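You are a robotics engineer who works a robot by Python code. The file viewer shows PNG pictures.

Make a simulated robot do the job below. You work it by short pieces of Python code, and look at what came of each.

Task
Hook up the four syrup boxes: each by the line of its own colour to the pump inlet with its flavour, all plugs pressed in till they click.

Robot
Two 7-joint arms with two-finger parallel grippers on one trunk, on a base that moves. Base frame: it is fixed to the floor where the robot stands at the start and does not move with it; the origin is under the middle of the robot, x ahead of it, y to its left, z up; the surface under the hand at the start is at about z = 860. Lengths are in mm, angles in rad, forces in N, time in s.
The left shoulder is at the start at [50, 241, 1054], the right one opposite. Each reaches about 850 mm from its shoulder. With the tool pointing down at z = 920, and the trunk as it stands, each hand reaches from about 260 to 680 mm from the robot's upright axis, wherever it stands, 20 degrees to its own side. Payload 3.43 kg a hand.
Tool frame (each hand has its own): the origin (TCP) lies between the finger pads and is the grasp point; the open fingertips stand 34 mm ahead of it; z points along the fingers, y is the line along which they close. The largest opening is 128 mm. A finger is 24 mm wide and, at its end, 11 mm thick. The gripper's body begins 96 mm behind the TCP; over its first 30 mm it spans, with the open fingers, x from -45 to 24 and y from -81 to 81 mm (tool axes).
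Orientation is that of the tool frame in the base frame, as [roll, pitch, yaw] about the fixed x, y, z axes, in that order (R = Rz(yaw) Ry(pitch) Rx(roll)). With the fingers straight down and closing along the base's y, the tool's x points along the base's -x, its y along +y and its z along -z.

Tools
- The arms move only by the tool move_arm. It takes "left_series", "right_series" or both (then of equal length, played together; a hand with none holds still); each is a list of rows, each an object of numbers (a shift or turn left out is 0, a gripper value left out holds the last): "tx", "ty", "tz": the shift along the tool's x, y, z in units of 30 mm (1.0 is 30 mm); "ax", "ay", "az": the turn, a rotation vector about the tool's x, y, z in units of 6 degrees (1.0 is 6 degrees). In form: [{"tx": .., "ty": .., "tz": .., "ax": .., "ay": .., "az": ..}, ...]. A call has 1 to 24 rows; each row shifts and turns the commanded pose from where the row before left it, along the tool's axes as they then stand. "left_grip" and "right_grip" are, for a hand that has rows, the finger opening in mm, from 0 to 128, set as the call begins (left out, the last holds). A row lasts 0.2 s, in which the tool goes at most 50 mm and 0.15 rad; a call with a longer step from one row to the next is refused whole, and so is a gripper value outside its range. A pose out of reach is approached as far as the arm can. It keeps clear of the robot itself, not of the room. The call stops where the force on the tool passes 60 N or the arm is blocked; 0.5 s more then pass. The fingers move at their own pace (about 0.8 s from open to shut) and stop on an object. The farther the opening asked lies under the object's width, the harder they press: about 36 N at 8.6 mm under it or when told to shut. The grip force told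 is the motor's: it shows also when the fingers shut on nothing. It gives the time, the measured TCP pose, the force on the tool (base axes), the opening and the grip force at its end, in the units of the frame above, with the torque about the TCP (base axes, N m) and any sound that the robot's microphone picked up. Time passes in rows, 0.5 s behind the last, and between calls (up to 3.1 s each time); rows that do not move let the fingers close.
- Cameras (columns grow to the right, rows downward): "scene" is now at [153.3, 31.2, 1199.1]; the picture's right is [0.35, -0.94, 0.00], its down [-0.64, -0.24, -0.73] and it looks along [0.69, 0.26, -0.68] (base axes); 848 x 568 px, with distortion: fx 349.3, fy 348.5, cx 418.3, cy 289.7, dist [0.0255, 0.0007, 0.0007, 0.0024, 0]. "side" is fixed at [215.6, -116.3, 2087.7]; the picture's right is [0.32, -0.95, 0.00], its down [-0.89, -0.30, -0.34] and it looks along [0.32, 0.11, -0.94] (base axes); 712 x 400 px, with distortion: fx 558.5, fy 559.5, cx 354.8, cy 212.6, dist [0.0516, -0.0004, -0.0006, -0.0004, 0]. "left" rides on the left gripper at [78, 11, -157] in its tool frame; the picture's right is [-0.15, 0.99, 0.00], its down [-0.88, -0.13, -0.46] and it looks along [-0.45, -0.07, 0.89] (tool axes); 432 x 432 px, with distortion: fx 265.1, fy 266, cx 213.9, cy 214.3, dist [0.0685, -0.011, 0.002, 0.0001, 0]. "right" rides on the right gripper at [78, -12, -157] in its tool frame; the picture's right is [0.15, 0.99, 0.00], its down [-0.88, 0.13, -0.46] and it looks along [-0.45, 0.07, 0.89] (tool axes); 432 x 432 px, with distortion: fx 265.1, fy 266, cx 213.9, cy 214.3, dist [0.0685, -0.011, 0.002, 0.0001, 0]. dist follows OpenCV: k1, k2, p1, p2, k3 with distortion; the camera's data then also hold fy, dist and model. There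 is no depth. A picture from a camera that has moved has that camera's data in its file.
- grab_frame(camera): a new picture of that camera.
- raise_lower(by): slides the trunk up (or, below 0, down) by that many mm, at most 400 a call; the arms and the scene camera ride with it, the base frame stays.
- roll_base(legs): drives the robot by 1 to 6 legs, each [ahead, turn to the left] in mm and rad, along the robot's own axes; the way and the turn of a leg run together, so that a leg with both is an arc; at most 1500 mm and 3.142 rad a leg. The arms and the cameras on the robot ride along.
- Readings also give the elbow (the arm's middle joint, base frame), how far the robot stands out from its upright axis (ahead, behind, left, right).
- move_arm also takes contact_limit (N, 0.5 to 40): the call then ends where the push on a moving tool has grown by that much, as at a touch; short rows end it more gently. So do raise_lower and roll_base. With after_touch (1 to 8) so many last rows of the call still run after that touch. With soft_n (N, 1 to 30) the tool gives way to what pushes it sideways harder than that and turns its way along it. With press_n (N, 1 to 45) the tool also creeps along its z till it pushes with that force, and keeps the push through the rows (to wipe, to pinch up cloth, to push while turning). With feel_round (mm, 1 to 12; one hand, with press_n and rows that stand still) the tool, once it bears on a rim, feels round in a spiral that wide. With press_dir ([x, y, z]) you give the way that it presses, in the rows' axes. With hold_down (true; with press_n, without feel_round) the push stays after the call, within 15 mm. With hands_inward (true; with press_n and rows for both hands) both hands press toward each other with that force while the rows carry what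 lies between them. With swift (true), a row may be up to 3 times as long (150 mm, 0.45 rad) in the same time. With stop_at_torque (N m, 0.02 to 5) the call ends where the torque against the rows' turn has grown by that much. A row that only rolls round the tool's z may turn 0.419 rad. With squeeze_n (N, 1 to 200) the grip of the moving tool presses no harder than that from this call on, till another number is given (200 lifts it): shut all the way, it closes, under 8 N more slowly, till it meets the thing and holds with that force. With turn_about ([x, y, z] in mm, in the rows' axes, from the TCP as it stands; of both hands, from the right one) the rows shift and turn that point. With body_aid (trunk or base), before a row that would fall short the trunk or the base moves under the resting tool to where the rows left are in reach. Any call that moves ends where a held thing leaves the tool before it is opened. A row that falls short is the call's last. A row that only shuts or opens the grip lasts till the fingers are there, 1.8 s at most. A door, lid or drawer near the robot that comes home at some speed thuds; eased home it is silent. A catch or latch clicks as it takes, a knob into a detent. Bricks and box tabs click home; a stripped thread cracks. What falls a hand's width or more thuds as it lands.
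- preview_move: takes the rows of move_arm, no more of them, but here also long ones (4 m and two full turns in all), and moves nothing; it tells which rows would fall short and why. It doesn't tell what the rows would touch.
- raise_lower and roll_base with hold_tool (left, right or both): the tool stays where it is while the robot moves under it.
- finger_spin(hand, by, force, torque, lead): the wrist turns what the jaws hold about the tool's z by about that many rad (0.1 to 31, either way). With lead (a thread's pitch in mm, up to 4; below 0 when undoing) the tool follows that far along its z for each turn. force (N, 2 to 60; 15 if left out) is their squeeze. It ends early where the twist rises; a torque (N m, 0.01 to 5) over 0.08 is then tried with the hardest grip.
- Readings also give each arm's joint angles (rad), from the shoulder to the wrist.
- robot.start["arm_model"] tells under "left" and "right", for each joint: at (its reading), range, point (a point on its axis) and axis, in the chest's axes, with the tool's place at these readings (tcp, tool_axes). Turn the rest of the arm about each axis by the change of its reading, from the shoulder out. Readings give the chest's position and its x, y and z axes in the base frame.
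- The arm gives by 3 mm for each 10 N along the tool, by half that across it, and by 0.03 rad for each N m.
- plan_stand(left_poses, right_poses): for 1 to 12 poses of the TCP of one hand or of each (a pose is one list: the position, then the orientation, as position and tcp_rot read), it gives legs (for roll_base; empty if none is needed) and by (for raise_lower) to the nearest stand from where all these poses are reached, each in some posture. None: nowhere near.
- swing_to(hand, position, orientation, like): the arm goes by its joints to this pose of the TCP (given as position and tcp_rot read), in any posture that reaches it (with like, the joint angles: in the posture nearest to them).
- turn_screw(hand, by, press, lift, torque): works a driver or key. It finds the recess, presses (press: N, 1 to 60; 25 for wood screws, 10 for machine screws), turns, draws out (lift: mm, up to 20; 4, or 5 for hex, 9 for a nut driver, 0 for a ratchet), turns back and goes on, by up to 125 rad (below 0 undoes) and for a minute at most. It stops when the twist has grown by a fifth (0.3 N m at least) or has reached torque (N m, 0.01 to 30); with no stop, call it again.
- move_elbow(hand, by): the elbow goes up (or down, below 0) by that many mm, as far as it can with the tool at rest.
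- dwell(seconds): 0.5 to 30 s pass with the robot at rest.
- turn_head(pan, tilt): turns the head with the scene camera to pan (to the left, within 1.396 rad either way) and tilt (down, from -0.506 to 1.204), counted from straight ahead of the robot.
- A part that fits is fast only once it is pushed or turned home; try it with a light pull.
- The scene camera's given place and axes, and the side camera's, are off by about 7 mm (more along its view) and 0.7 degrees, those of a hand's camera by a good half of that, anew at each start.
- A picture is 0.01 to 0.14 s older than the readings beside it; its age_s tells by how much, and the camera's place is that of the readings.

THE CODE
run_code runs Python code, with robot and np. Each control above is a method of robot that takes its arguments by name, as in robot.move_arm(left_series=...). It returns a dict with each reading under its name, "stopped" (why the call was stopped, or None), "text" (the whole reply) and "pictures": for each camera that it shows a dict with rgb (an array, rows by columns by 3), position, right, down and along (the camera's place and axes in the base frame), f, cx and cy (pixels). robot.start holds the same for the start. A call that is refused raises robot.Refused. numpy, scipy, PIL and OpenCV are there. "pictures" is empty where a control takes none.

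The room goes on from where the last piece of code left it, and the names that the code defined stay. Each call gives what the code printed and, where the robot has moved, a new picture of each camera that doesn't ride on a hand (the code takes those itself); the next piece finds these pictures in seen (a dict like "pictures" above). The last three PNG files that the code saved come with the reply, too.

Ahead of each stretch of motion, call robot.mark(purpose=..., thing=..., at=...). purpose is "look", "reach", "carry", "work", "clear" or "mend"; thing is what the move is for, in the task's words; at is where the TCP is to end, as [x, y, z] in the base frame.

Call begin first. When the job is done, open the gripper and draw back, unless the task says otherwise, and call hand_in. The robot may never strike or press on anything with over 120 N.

Request:
begin()

```text
The code runs in /workdir/runs/start0.
time: 0.0
left_position: [389.3, 206.2, 1145.3]
left_tcp_rot: [-3.14, -0.001, -3.139]
left_ft_force: [-0.6, 0.5, 0.4]
left_wrist_torque: [-0.03, 0.01, 0.03]
left_gripper_width: 127.8
left_gripper_force: 0.0
left_joint angles: [2.4, 0.661, -1.663, 1.504, 2.232, -2.011, 0.965]
left_elbow: [224.5, 417.8, 1238.6]
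right_position: [290.5, -89.6, 1144.5]
right_tcp_rot: [-3.142, 0.0, -3.141]
right_ft_force: [0.1, 0.4, 0.5]
right_wrist_torque: [0.04, 0.01, -0.01]
right_gripper_width: 127.9
right_gripper_force: 0.2
right_joint angles: [2.253, 0.436, -1.246, 1.695, -0.803, 2.011, -1.595]
right_elbow: [269.4, -354.0, 1244.2]
trunk travel left (down, up): [-225.0, 176.0]
robot x, y, heading: [1.8, -1.5, -0.003]
stands out: [437.0, 280.0, 481.0, 421.0]
chest position: [1.0, -0.6, 1052.8]
chest axes: [[1.0, 0.0, 0.0], [0.0, 1.0, 0.0], [0.0, 0.0, 1.0]]
head pan, tilt: [0.36, 0.747]
at 0 s; pictures: scene, side
```

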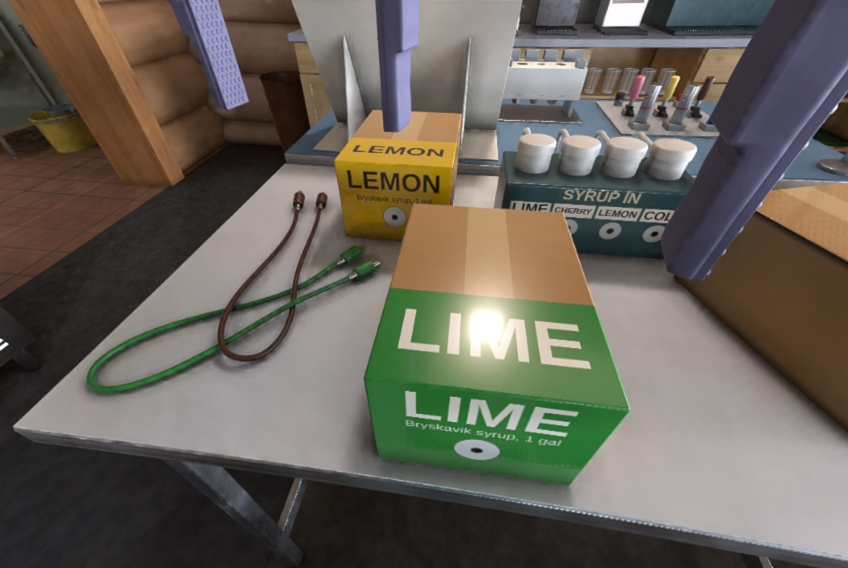

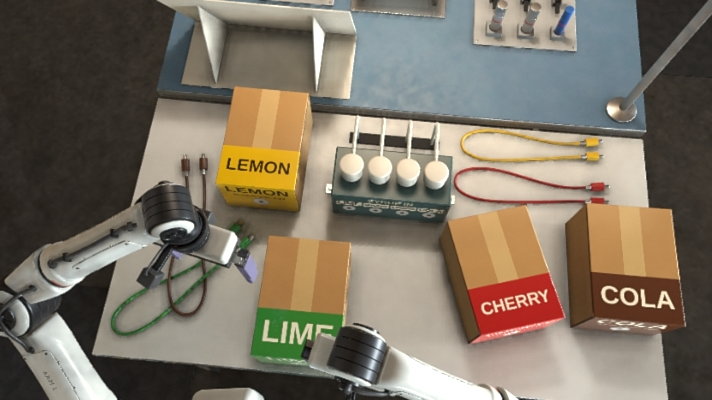

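```python
import numpy as np, cv2
from PIL import Image
print(robot.start.keys())
for k,v in robot.start.items():
    if k not in('pictures',): print(k, v)
P=robot.start['pictures']
for k,v in P.items():
    print(k,{a:b for a,b in v.items() if a!='rgb'})
def save(p,name,box=None,s=2):
    im=p['rgb'] if isinstance(p,dict) else p
    if box: im=im[box[1]:box[3],box[0]:box[2]]
    im=cv2.resize(im,None,fx=s,fy=s,interpolation=cv2.INTER_CUBIC)
    Image.fromarray(im).save(name)
save(P['side'],'side.png',s=2.5)
save(P['scene'],'scene.png',s=2)
```

```text
dict_keys(['stopped', 'text', 'time', 'left_position', 'left_tcp_rot', 'left_ft_force', 'left_wrist_torque', 'left_gripper_width', 'left_gripper_force', 'left_joint angles', 'left_elbow', 'right_position', 'right_tcp_rot', 'right_ft_force', 'right_wrist_torque', 'right_gripper_width', 'right_gripper_force', 'right_joint angles', 'right_elbow', 'trunk travel left (down, up)', 'robot x, y, heading', 'stands out', 'chest position', 'chest axes', 'head pan, tilt', 'pictures', 'arm_model'])
stopped None
text time: 0.0
left_position: [389.3, 206.2, 1145.3]
left_tcp_rot: [-3.14, -0.001, -3.139]
left_ft_force: [-0.6, 0.5, 0.4]
left_wrist_torque: [-0.03, 0.01, 0.03]
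left_gripper_width: 127.8
left_gripper_force: 0.0
left_joint angles: [2.4, 0.661, -1.663, 1.504, 2.232, -2.011, 0.965]
left_elbow: [224.5, 417.8, 1238.6]
right_position: [290.5, -89.6, 1144.5]
right_tcp_rot: [-3.142, 0.0, -3.141]
right_ft_force: [0.1, 0.4, 0.5]
right_wrist_torque: [0.04, 0.01, -0.01]
right_gripper_width: 127.9
right_gripper_force: 0.2
right_joint angles: [2.253, 0.436, -1.246, 1.695, -0.803, 2.011, -1.595]
right_elbow: [269.4, -354.0, 1244.2]
trunk travel left (down, up): [-225.0, 176.0]
robot x, y, heading: [1.8, -1.5, -0.003]
stands out: [437.0, 280.0, 481.0, 421.0]
chest position: [1.0, -0.6, 1052.8]
chest axes: [[1.0, 0.0, 0.0], [0.0, 1.0, 0.0], [0.0, 0.0, 1.0]]
head pan, tilt: [0.36, 0.747]
time 0.0
left_position [389.3, 206.2, 1145.3]
left_tcp_rot [-3.14, -0.001, -3.139]
left_ft_force [-0.6, 0.5, 0.4]
left_wrist_torque [-0.03, 0.01, 0.03]
left_gripper_width 127.8
left_gripper_force 0.0
left_joint angles [2.4, 0.661, -1.663, 1.504, 2.232, -2.011, 0.965]
left_elbow [224.5, 417.8, 1238.6]
right_position [290.5, -89.6, 1144.5]
right_tcp_rot [-3.142, 0.0, -3.141]
right_ft_force [0.1, 0.4, 0.5]
right_wrist_torque [0.04, 0.01, -0.01]
right_gripper_width 127.9
right_gripper_force 0.2
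right_joint angles [2.253, 0.436, -1.246, 1.695, -0.803, 2.011, -1.595]
right_elbow [269.4, -354.0, 1244.2]
trunk travel left (down, up) [-225.0, 176.0]
robot x, y, heading [1.8, -1.5, -0.003]
stands out [437.0, 280.0, 481.0, 421.0]
chest position [1.0, -0.6, 1052.8]
chest axes [[1.0, 0.0, 0.0], [0.0, 1.0, 0.0], [0.0, 0.0, 1.0]]
head pan, tilt [0.36, 0.747]
arm_model {'left': {'at': [2.40053, 0.66096, -1.66382, 1.50378, 2.2314, -2.0101, 0.96569], 'range': [[-1.15192, 2.96706], [-0.40143, 2.56563], [-2.56563, 2.56563], [0.03491, 2.51327], [-2.86234, 2.86234], [-2.00713, 2.00713], [-3.00197, 3.00197]], 'point': [[50.0, 176.7, 0.0], [50.0, 241.1, 0.0], [99.6, 298.2, 54.2], [224.8, 415.7, 188.3], [284.3, 357.7, 240.3], [389.5, 206.1, 327.3], [389.6, 206.1, 272.3]], 'axis': [[0.0, -1.0, 0.0], [-0.7378, 0.0, 0.675], [-0.5329, -0.6139, -0.5824], [0.6961, 0.0733, -0.7142], [-0.5158, 0.743, -0.4264], [-0.8215, -0.5703, 0.0], [-0.0007, 0.0011, 1.0]], 'slides': [False, False, False, False, False, False, False], 'tcp': [389.7, 205.9, 91.3], 'tool_axes': [[-1.0, -0.0018, -0.0007], [-0.0018, 1.0, -0.0011], [0.0007, -0.0011, -1.0]]}, 'right': {'at': [2.25339, 0.43651, -1.24669, 1.69489, -0.80215, 2.00992, -1.59558], 'range': [[-1.15192, 2.96706], [-0.40143, 2.56563], [-2.56563, 2.56563], [0.03491, 2.51327], [-2.86234, 2.86234], [-2.00713, 2.00713], [-3.00197, 3.00197]], 'point': [[50.0, -176.8, 0.0], [50.0, -241.2, 0.0], [115.4, -280.5, 53.2], [270.2, -355.0, 187.2], [286.5, -274.4, 240.6], [291.1, -89.9, 327.4], [291.1, -89.9, 272.4]], 'axis': [[0.0, -1.0, 0.0], [0.6308, 0.0, -0.7759], [0.7032, -0.4228, 0.5716], [-0.7024, -0.2886, 0.6506], [0.0222, 0.9048, 0.4253], [-0.9997, 0.0245, 0.0], [0.0, 0.0001, -1.0]], 'slides': [False, False, False, False, False, False, False], 'tcp': [291.1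, -89.8, 91.4], 'tool_axes': [[-1.0, -0.0002, 0.0], [-0.0002, 1.0, 0.0001], [0.0, 0.0001, -1.0]]}}
scene {'position': array([ 153.3,   31.2, 1199.1]), 'right': array([ 0.3513, -0.9363,  0.    ]), 'down': array([-0.636 , -0.2386, -0.7338]), 'along': array([ 0.6871,  0.2578, -0.6793]), 'f': 349.3, 'cx': 418.3, 'cy': 289.7, 'fy': 348.5, 'dist': array([0.0255, 0.0007, 0.0007, 0.0024, 0.    ]), 'model': 'radial', 'age_s': 0.03}
right {'position': array([ 216.3, -103.1, 1303.1]), 'right': array([-1.470e-01,  9.891e-01, -6.000e-04]), 'down': array([0.881 , 0.1313, 0.4545]), 'along': array([ 0.4496,  0.0664, -0.8907]), 'f': 265.1, 'cx': 213.9, 'cy': 214.3, 'fy': 266.0, 'dist': array([ 0.0685, -0.011 ,  0.002 ,  0.0001,  0.    ]), 'model': 'radial', 'age_s': 0.045}
left {'position': array([ 311.4,  216.6, 1300.9]), 'right': array([ 1.455e-01,  9.894e-01, -2.000e-04]), 'down': array([ 0.8793, -0.1293,  0.4584]), 'along': array([ 0.4534, -0.0669, -0.8887]), 'f': 265.1, 'cx': 213.9, 'cy': 214.3, 'fy': 266.0, 'dist': array([ 0.0685, -0.011 ,  0.002 ,  0.0001,  0.    ]), 'model': 'radial', 'age_s': 0.029}
side {'position': array([ 215.6, -116.3, 2087.7]), 'right': array([ 0.3156, -0.9489,  0.    ]), 'down': array([-0.8921, -0.2967, -0.3408]), 'along': array([ 0.3234,  0.1076, -0.9401]), 'f': 558.5, 'cx': 354.8, 'cy': 212.6, 'fy': 559.5, 'dist': array([ 0.0516, -0.0004, -0.0006, -0.0004,  0.    ]), 'model': 'radial', 'age_s': 0.017}
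at 0 s; pictures: side.png, scene.png
```

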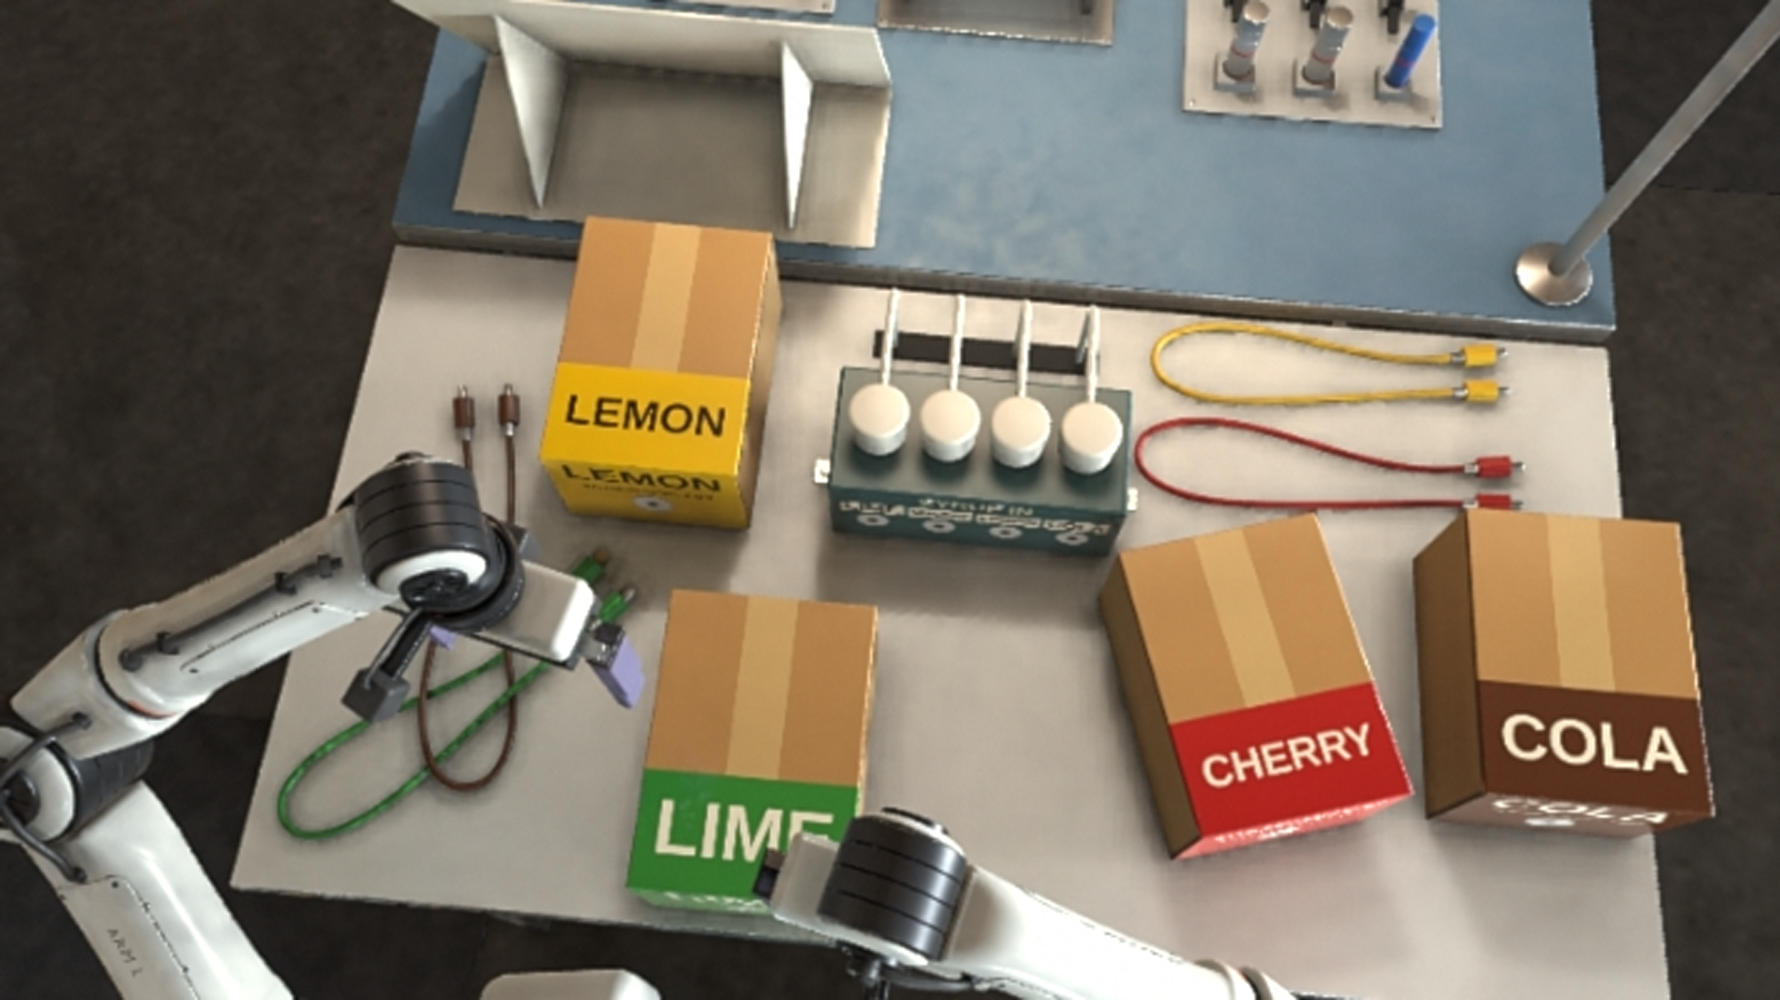

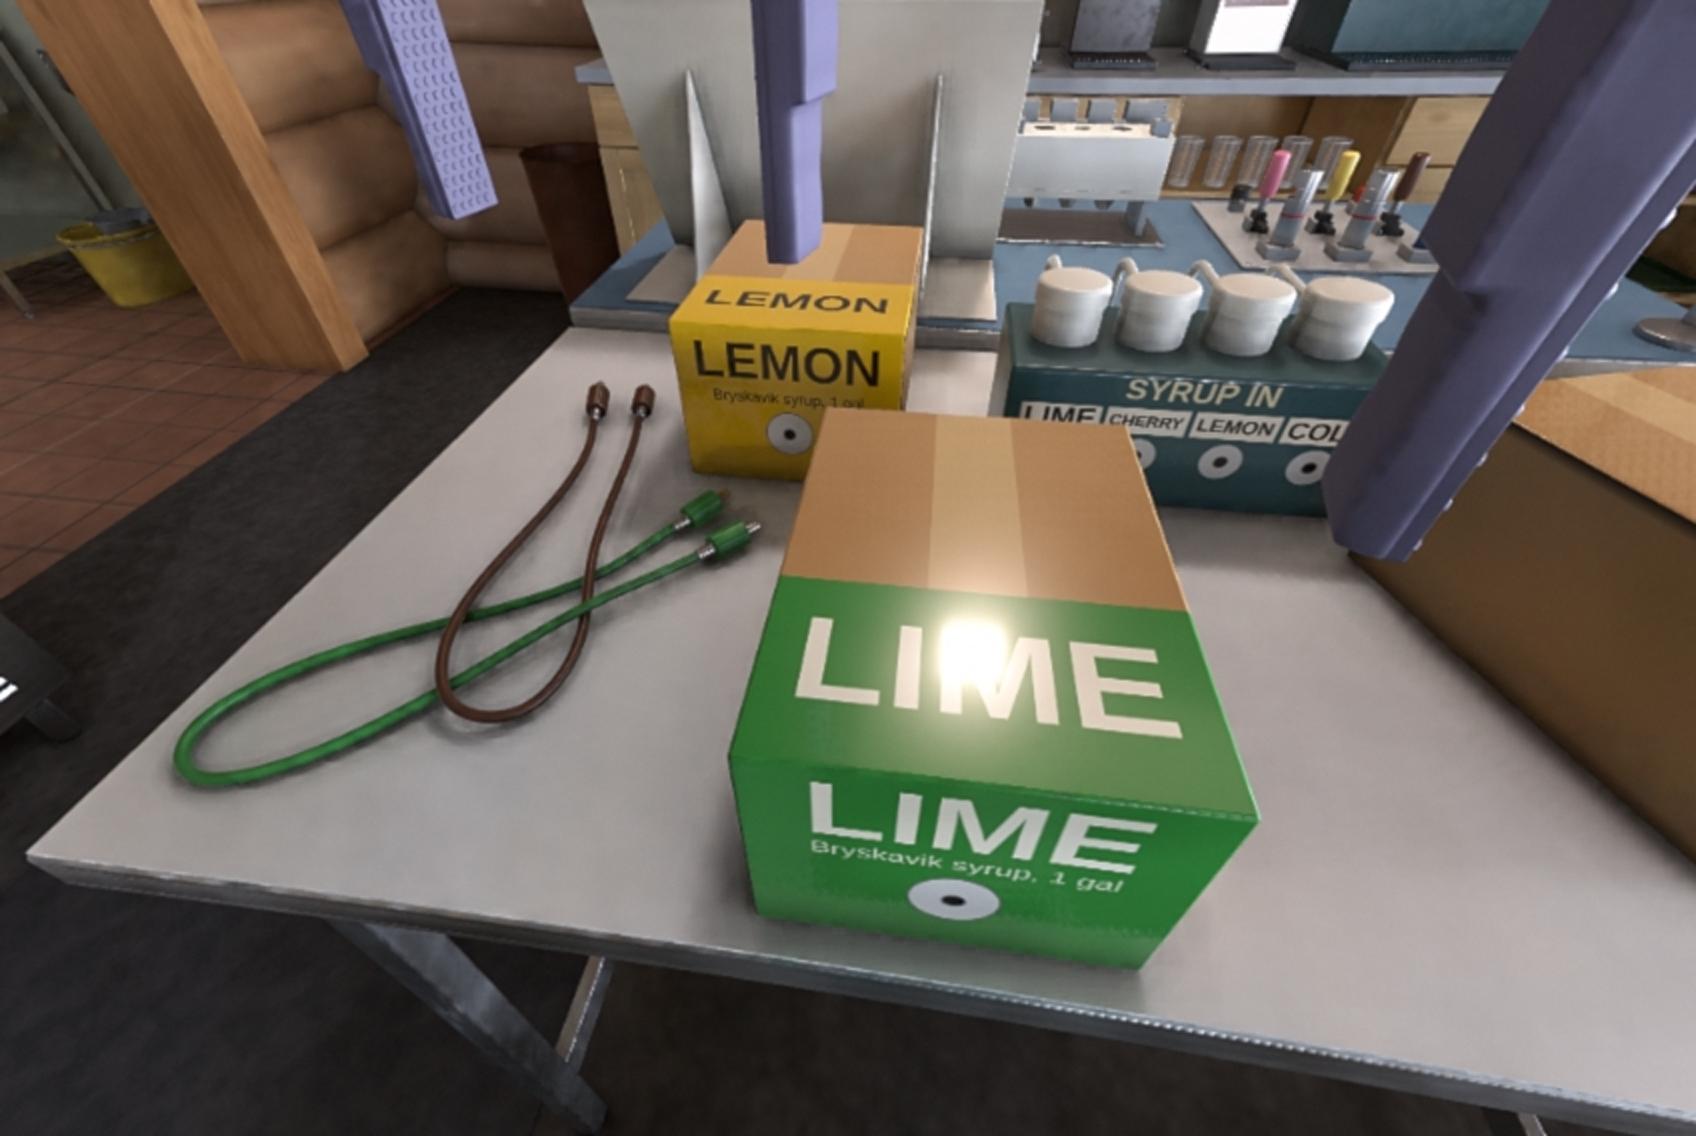

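```python
save(P['left'],'left.png',s=2.5)
save(P['right'],'right.png',s=2.5)
def ray(p,u,v):
    K=np.array([[p['f'],0,p['cx']],[0,p.get('fy',p['f']),p['cy']],[0,0,1]])
    x,y=cv2.undistortPointsIter(np.array([[[u,v]]],float),K,np.array(p['dist'],float),None,None,(cv2.TERM_CRITERIA_COUNT|cv2.TERM_CRITERIA_EPS,50,1e-9))[0,0]
    d=np.array(p['along'])+x*np.array(p['right'])+y*np.array(p['down'])
    return np.array(p['position'],float),d/np.linalg.norm(d)
def onz(p,u,v,z):
    o,d=ray(p,u,v); return o+d*(z-o[2])/d[2]
def proj(p,X):
    K=np.array([[p['f'],0,p['cx']],[0,p.get('fy',p['f']),p['cy']],[0,0,1]])
    X=np.atleast_2d(np.array(X,float))-p['position']
    Xc=np.stack([X@p['right'],X@p['down'],X@p['along']],1)
    return cv2.projectPoints(Xc,np.zeros(3),np.zeros(3),K,np.array(p['dist'],float))[0][:,0]
def tri(*obs):
    A=np.zeros((3,3));b=np.zeros(3);rs=[]
    for p,u,v in obs:
        o,d=ray(p,u,v);M=np.eye(3)-np.outer(d,d);A+=M;b+=M@o;rs.append((o,M))
    X=np.linalg.solve(A,b)
    return X,[round(float(np.linalg.norm(M@(X-o))),1) for o,M in rs]
np.set_printoptions(precision=1,suppress=True,linewidth=160)
S=P['side'];C=P['scene']
def s_(u,v,s=2.5): return (u+.5)/s-.5,(v+.5)/s-.5
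for n,a,b in [('table NL',(232,884),(28,857)),('table FL',(396,246),(572,327)),('lemon hole',(653,503),(790,434)),('lemon TL',(542,459),(671,319)),('lemon BL',(568,515),(692,471)),
 ('lime TL',(627,886),(729,755)),('lime top far L',(672,591),(826,407)),('lime top far R',(878,606),(1128,425)),('pump lemon',(1006,531),(1220,461)),('pump cola',(1071,537),(1310,467)),
 ('brown1',(463,410),(597,402)),('brown2',(509,408),(643,401)),('green1',(590,570),(703,508)),('green2',(615,605),(730,540))]:
    print(n,*tri((S,*s_(*a)),(C,*s_(*b,2))))
```

```text
table NL [166.4 443.5 874.7] [3.0, 3.0]
table FL [764.3 576.8 876.2] [1.0, 1.0]
lemon hole [577.2 227.1 919.3] [1.4, 1.4]
lemon TL [ 558.4  304.3 1003.9] [0.9, 0.9]
lemon BL [553.4 305.9 882.4] [0.1, 0.1]
lime TL [ 257.3  104.9 1010. ] [1.4, 1.4]
lime top far L [ 484.9  160.3 1002.5] [2.0, 2.0]
lime top far R [527.7  -1.2 999.3] [3.1, 3.1]
pump lemon [654.4 -78.6 915.6] [3.5, 3.5]
pump cola [ 667.  -136.1  915.9] [2.7, 2.7]
brown1 [619.  439.7 884.4] [0.4, 0.4]
brown2 [634.  399.9 885.5] [0.9, 0.9]
green1 [508.3 267.5 887. ] [2.7, 2.7]
green2 [485.8 234.6 883.1] [2.4, 2.4]
at 0 s; pictures: left.png, right.png
```

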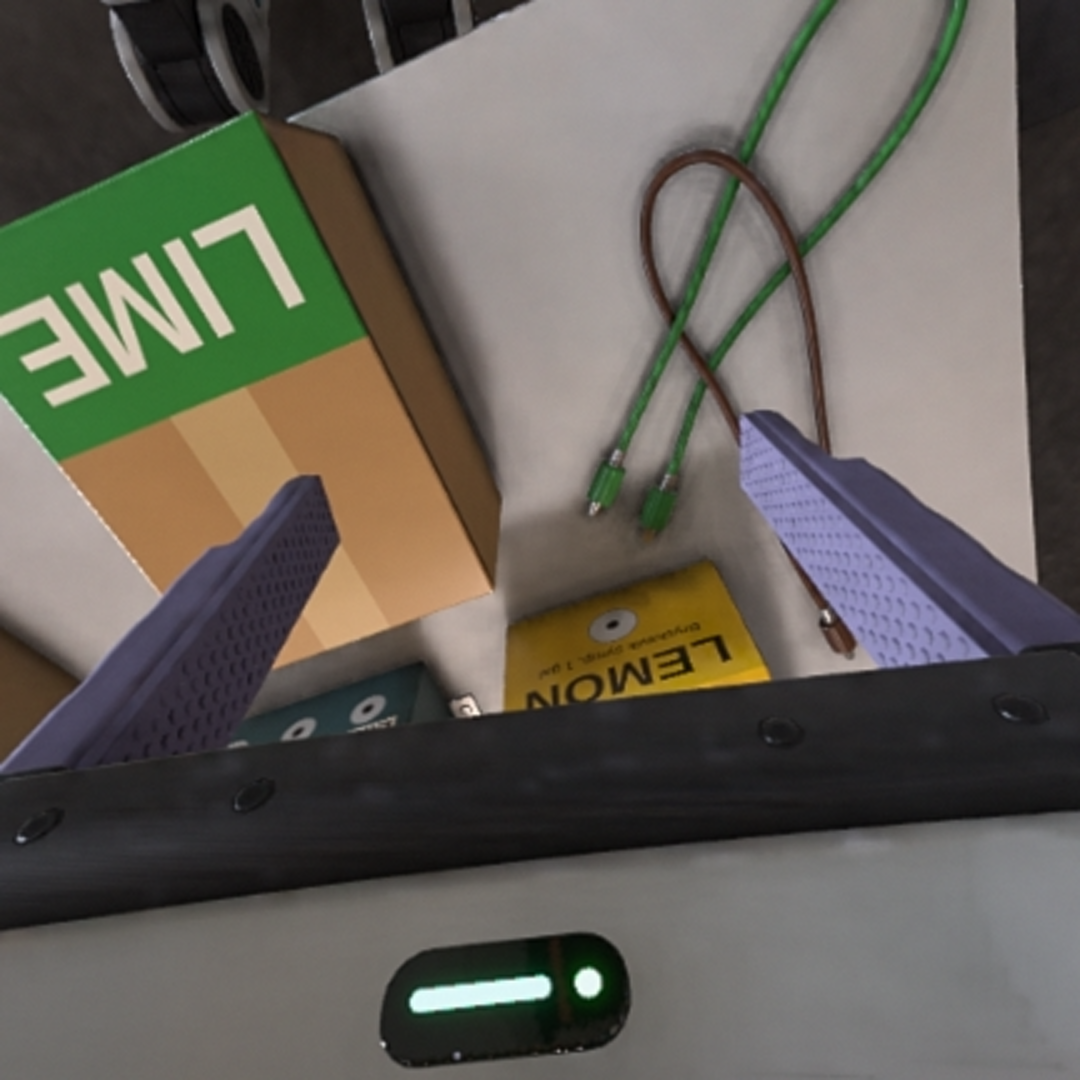

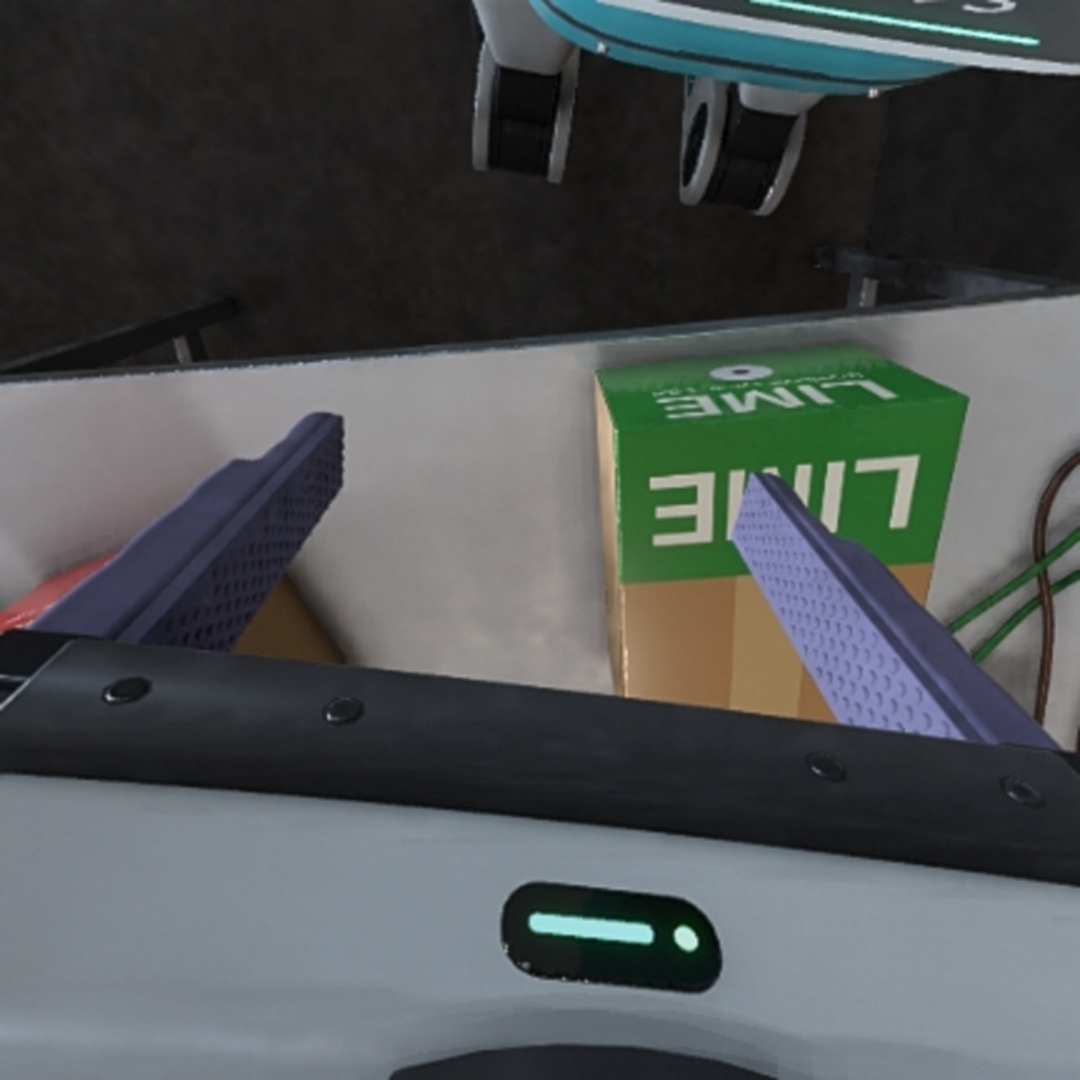

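```python
def grab(cam,n=6):
    ims=[];p=None
    for i in range(n):
        r=robot.grab_frame(camera=cam)
        p=r['pictures'][cam] if 'pictures' in r else r
        ims.append(p['rgb'].astype(np.float32))
    p=dict(p);p['rgb']=np.clip(np.mean(ims,0)+.5,0,255).astype(np.uint8);return p
r=robot.grab_frame(camera='side');print(r.keys(), r.get('text'))
S0=grab('side');C0=grab('scene');L0=grab('left');R0=grab('right')
save(C0,'a.png',(260,170,440,300),8)
save(L0,'b.png',(200,150,370,280),8)
save(S0,'c.png',(440,110,640,220),8)
```

```text
dict_keys(['stopped', 'text', 'taken', 'pictures']) taken
at 0 s; pictures: a.png, b.png, c.png
```

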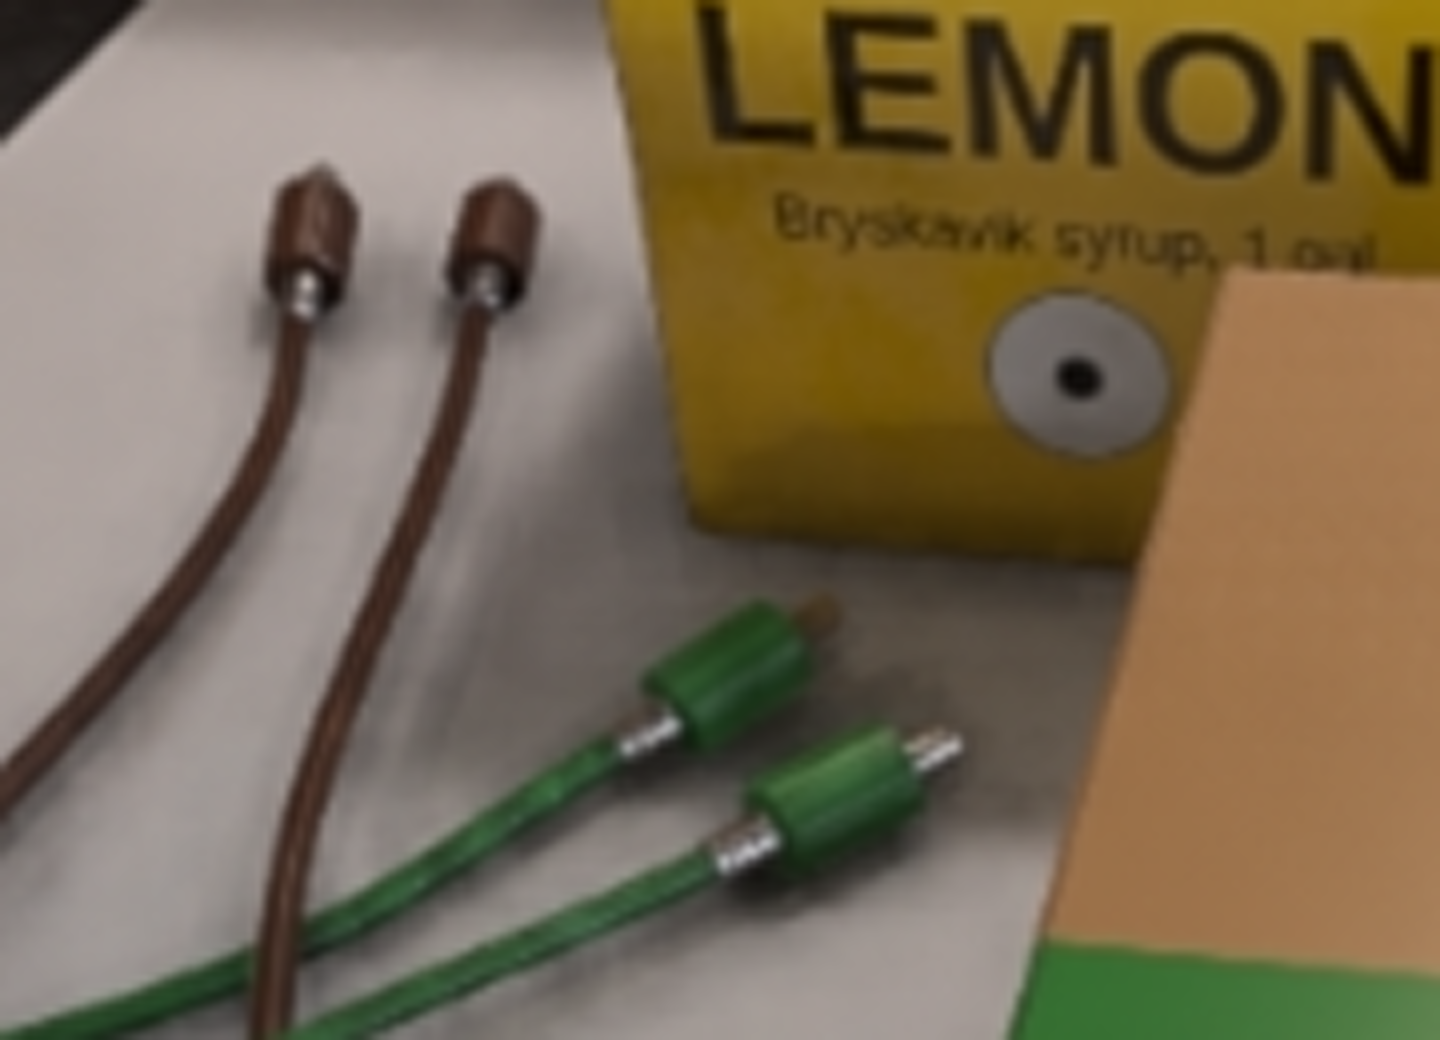

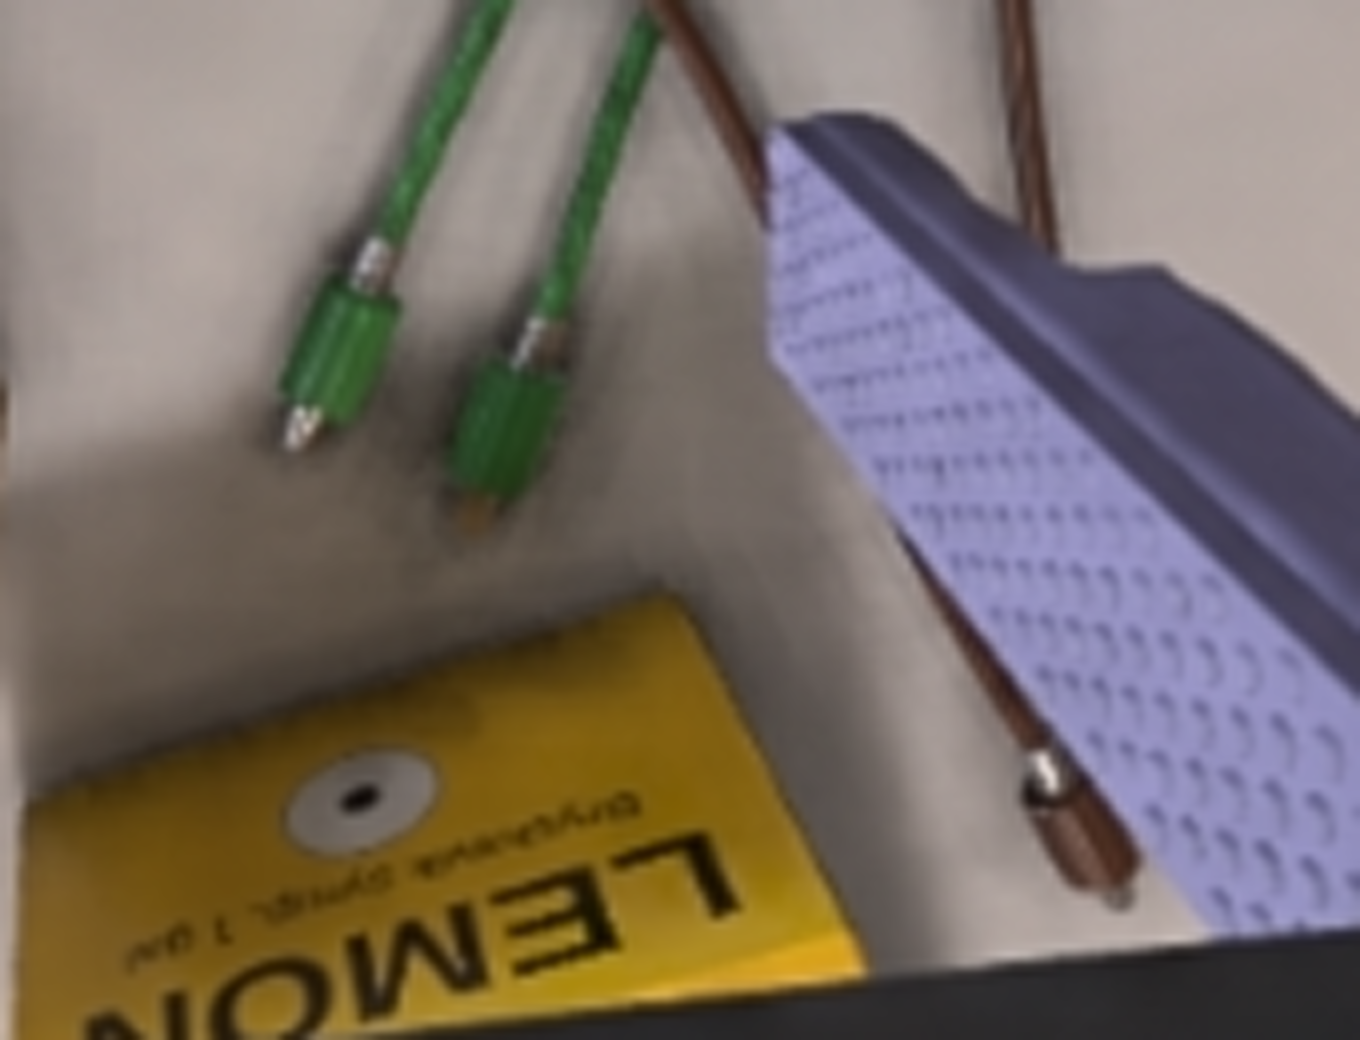

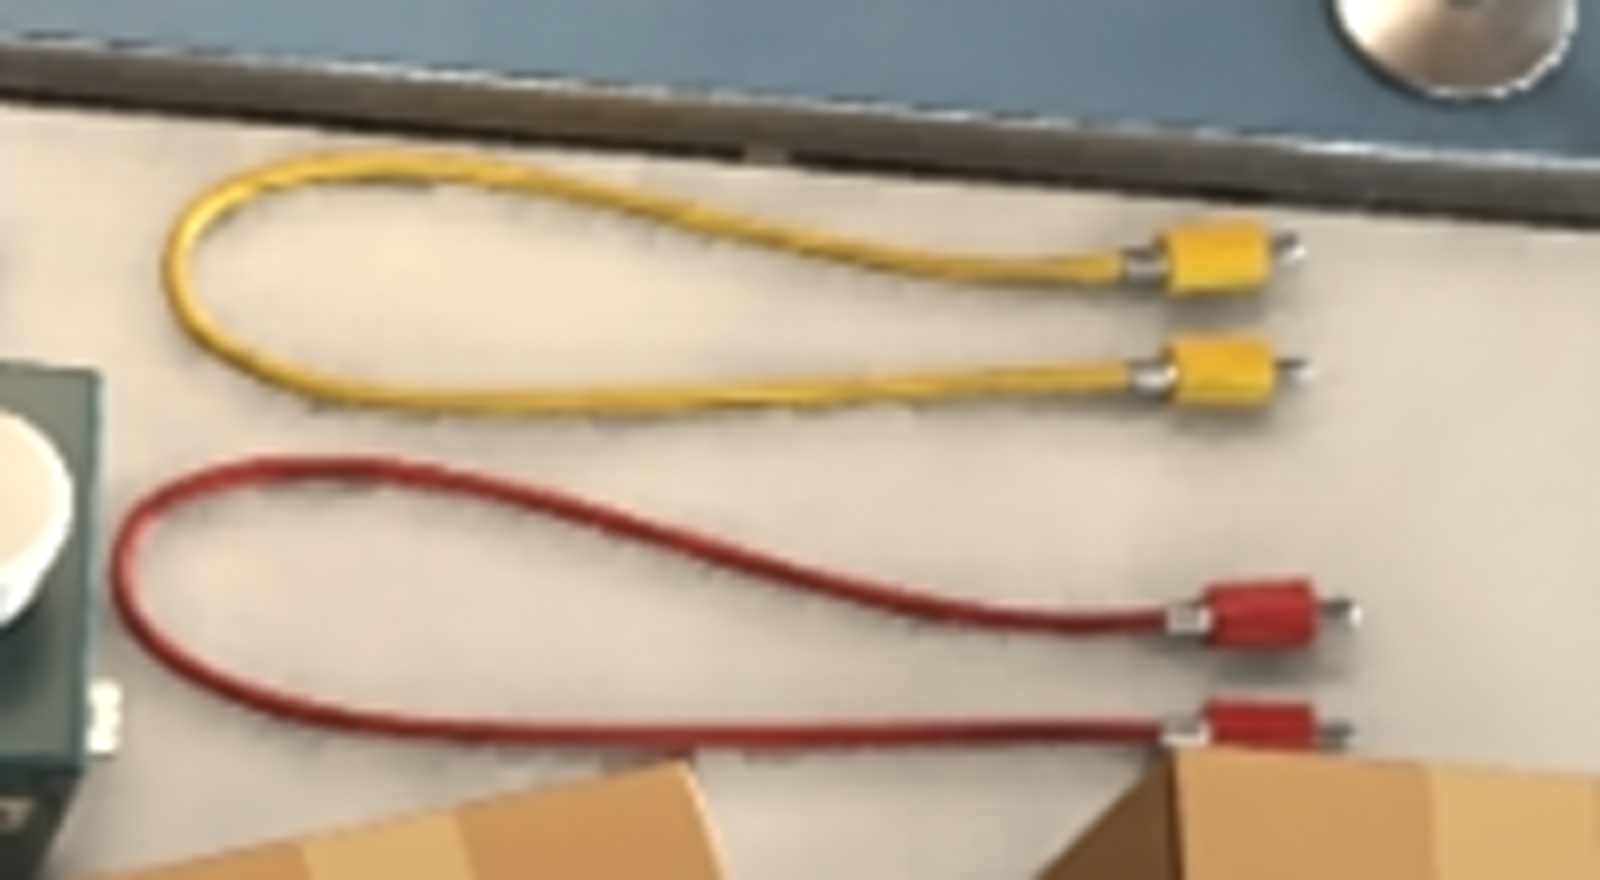

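```python
def gsave(p,name,box,s,step=10,marks=None,gamma=1.0,grid=True):
    im=p['rgb'][box[1]:box[3],box[0]:box[2]]
    if gamma!=1: im=(255*(im/255.)**gamma).astype(np.uint8)
    im=cv2.resize(im,None,fx=s,fy=s,interpolation=cv2.INTER_CUBIC).copy()
    f=lambda u,v:(int(round((u-box[0]+.5)*s-.5)),int(round((v-box[1]+.5)*s-.5)))
    if grid:
      for u in range(-(-box[0]//step)*step,box[2],step):
        x=f(u,0)[0];cv2.line(im,(x,0),(x,8),(0,255,255),1);cv2.putText(im,str(u),(x-12,20),0,.4,(0,255,255),1)
        for v in range(-(-box[1]//step)*step,box[3],step):
            cv2.circle(im,f(u,v),1,(0,255,255),-1)
      for v in range(-(-box[1]//step)*step,box[3],step):
        y=f(0,v)[1];cv2.line(im,(0,y),(8,y),(0,255,255),1);cv2.putText(im,str(v),(10,y+4),0,.4,(0,255,255),1)
    if marks is not None:
        for u,v in marks: cv2.drawMarker(im,f(u,v),(255,0,255),cv2.MARKER_CROSS,9,1)
    Image.fromarray(im).save(name)
gsave(S0,'a.png',(170,70,470,270),5)
gsave(S0,'b.png',(420,180,712,400),5)
gsave(C0,'c.png',(320,100,700,300),4.5)
```

```text
at 0 s; pictures: a.png, b.png, c.png
```

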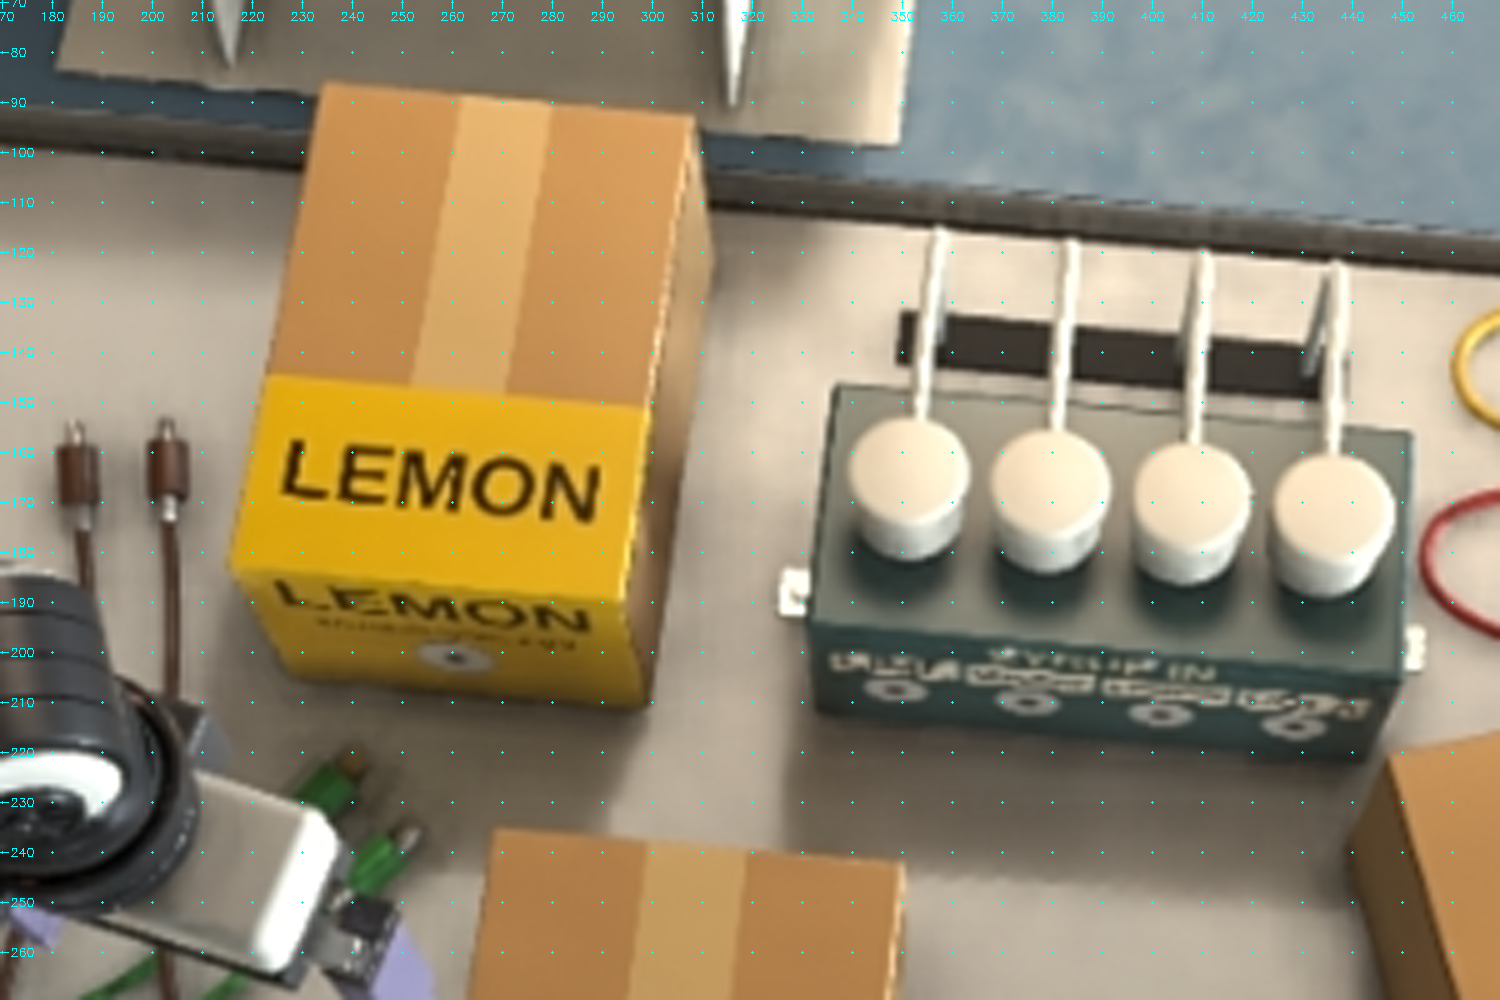

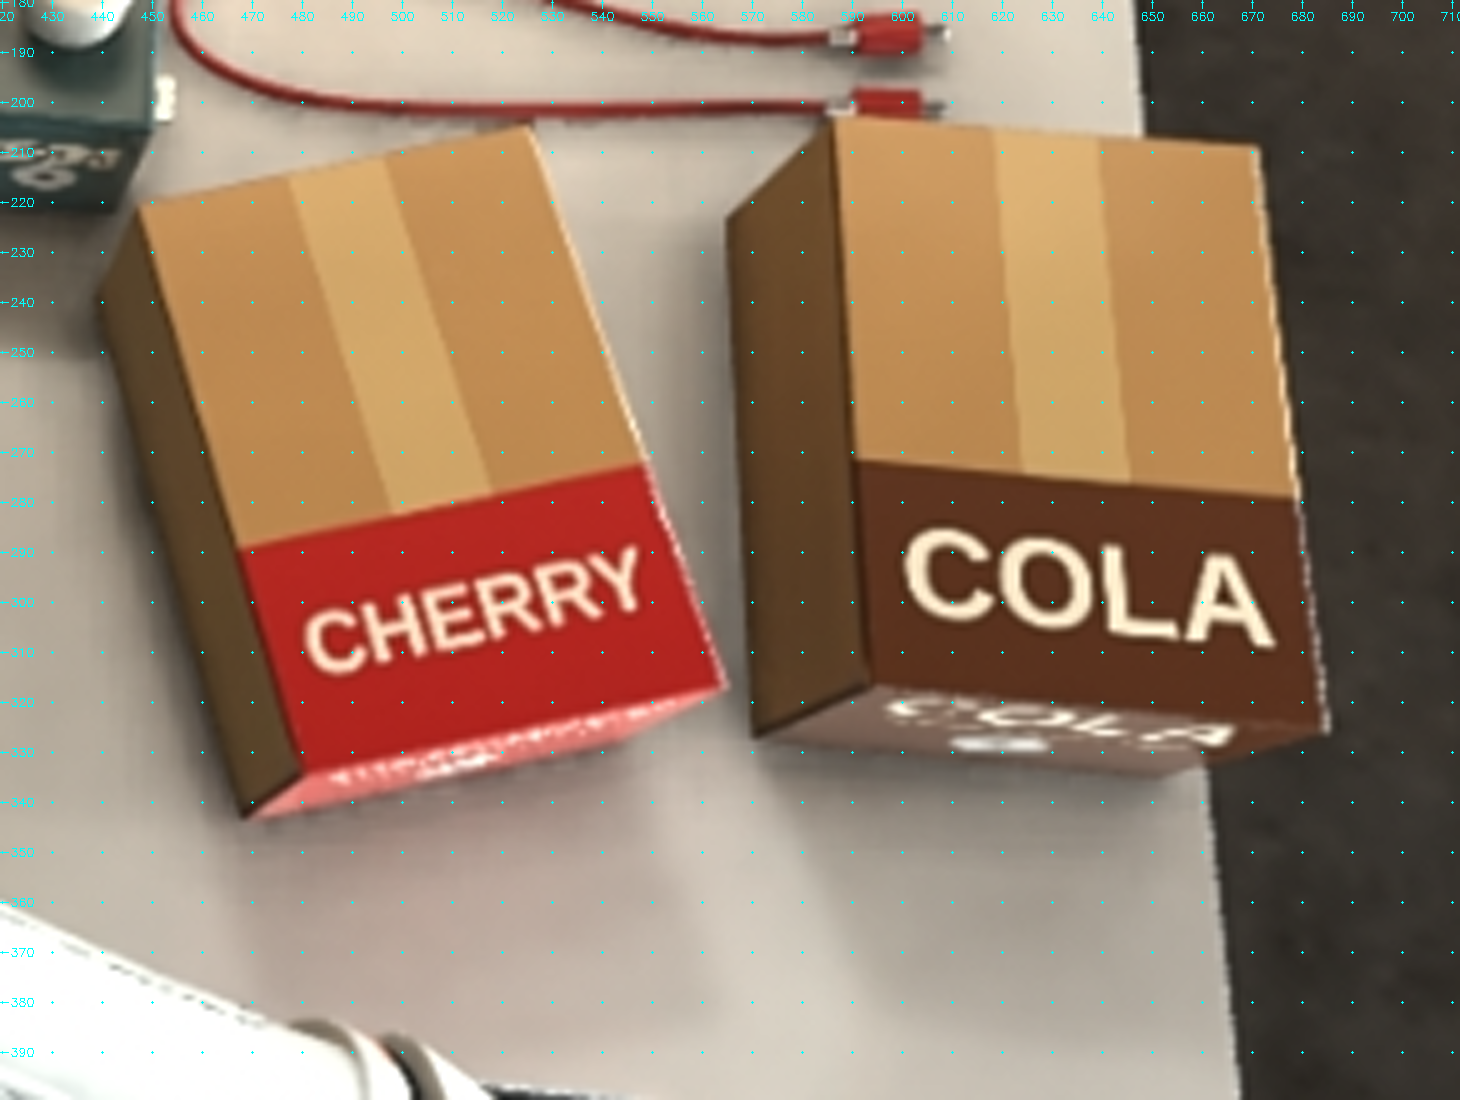

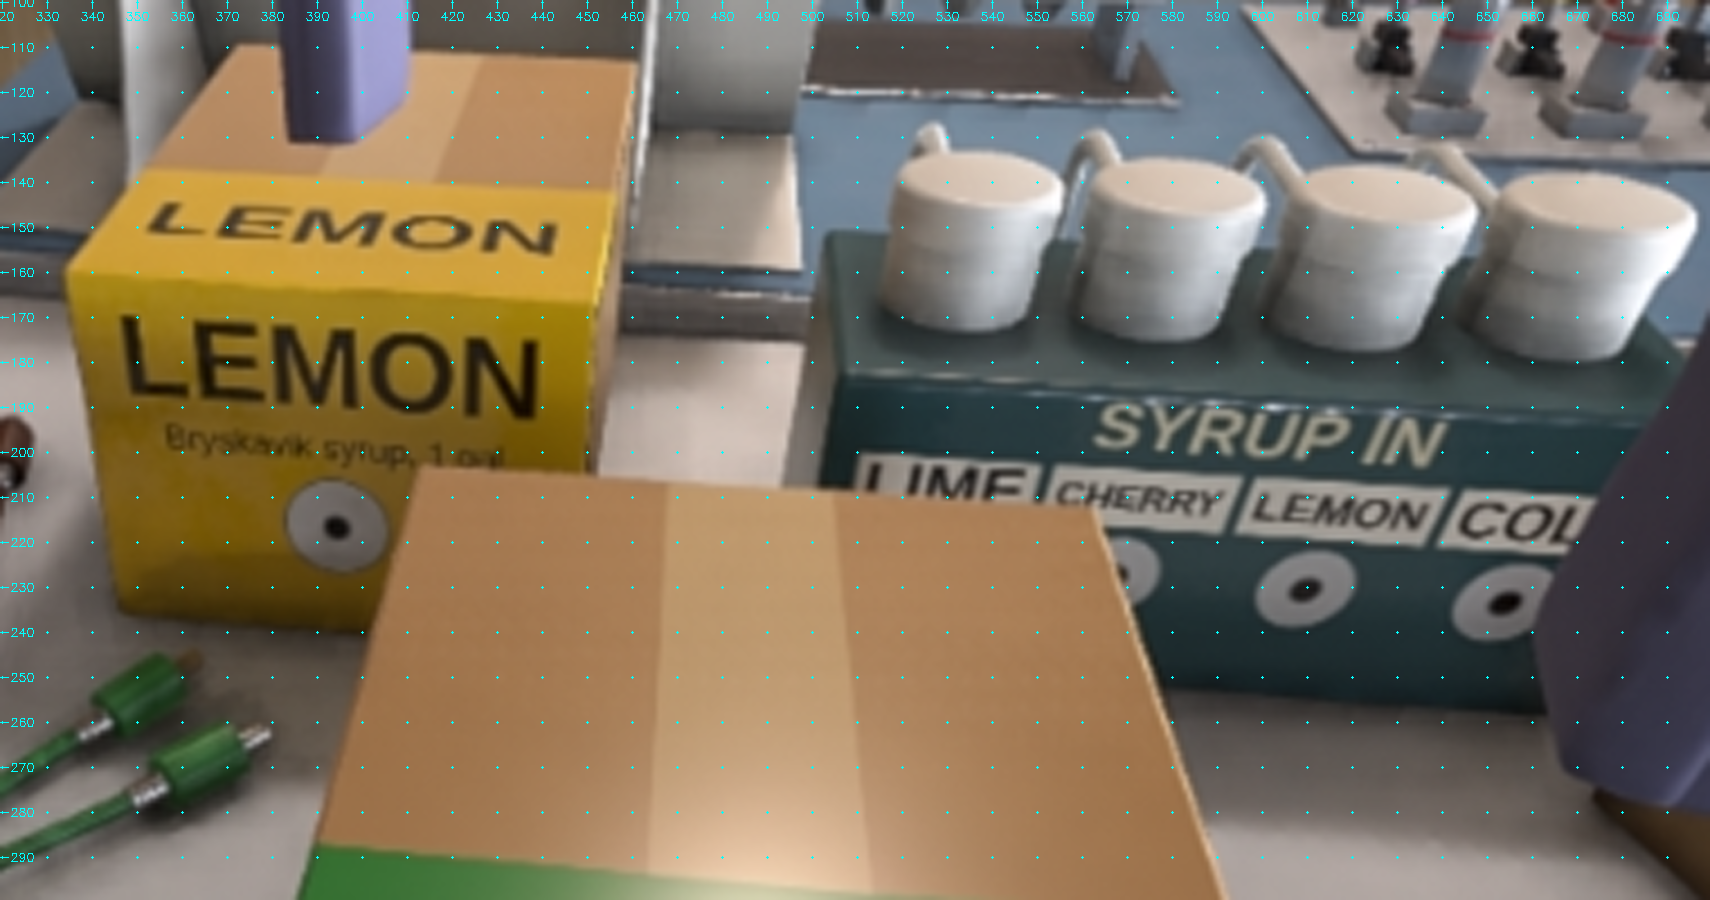

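```python
gsave(L0,'a.png',(0,30,330,310),4.5)
gsave(R0,'b.png',(220,100,432,300),6)
gsave(C0,'c.png',(350,270,650,500),5)
```

```text
at 0 s; pictures: a.png, b.png, c.png
```

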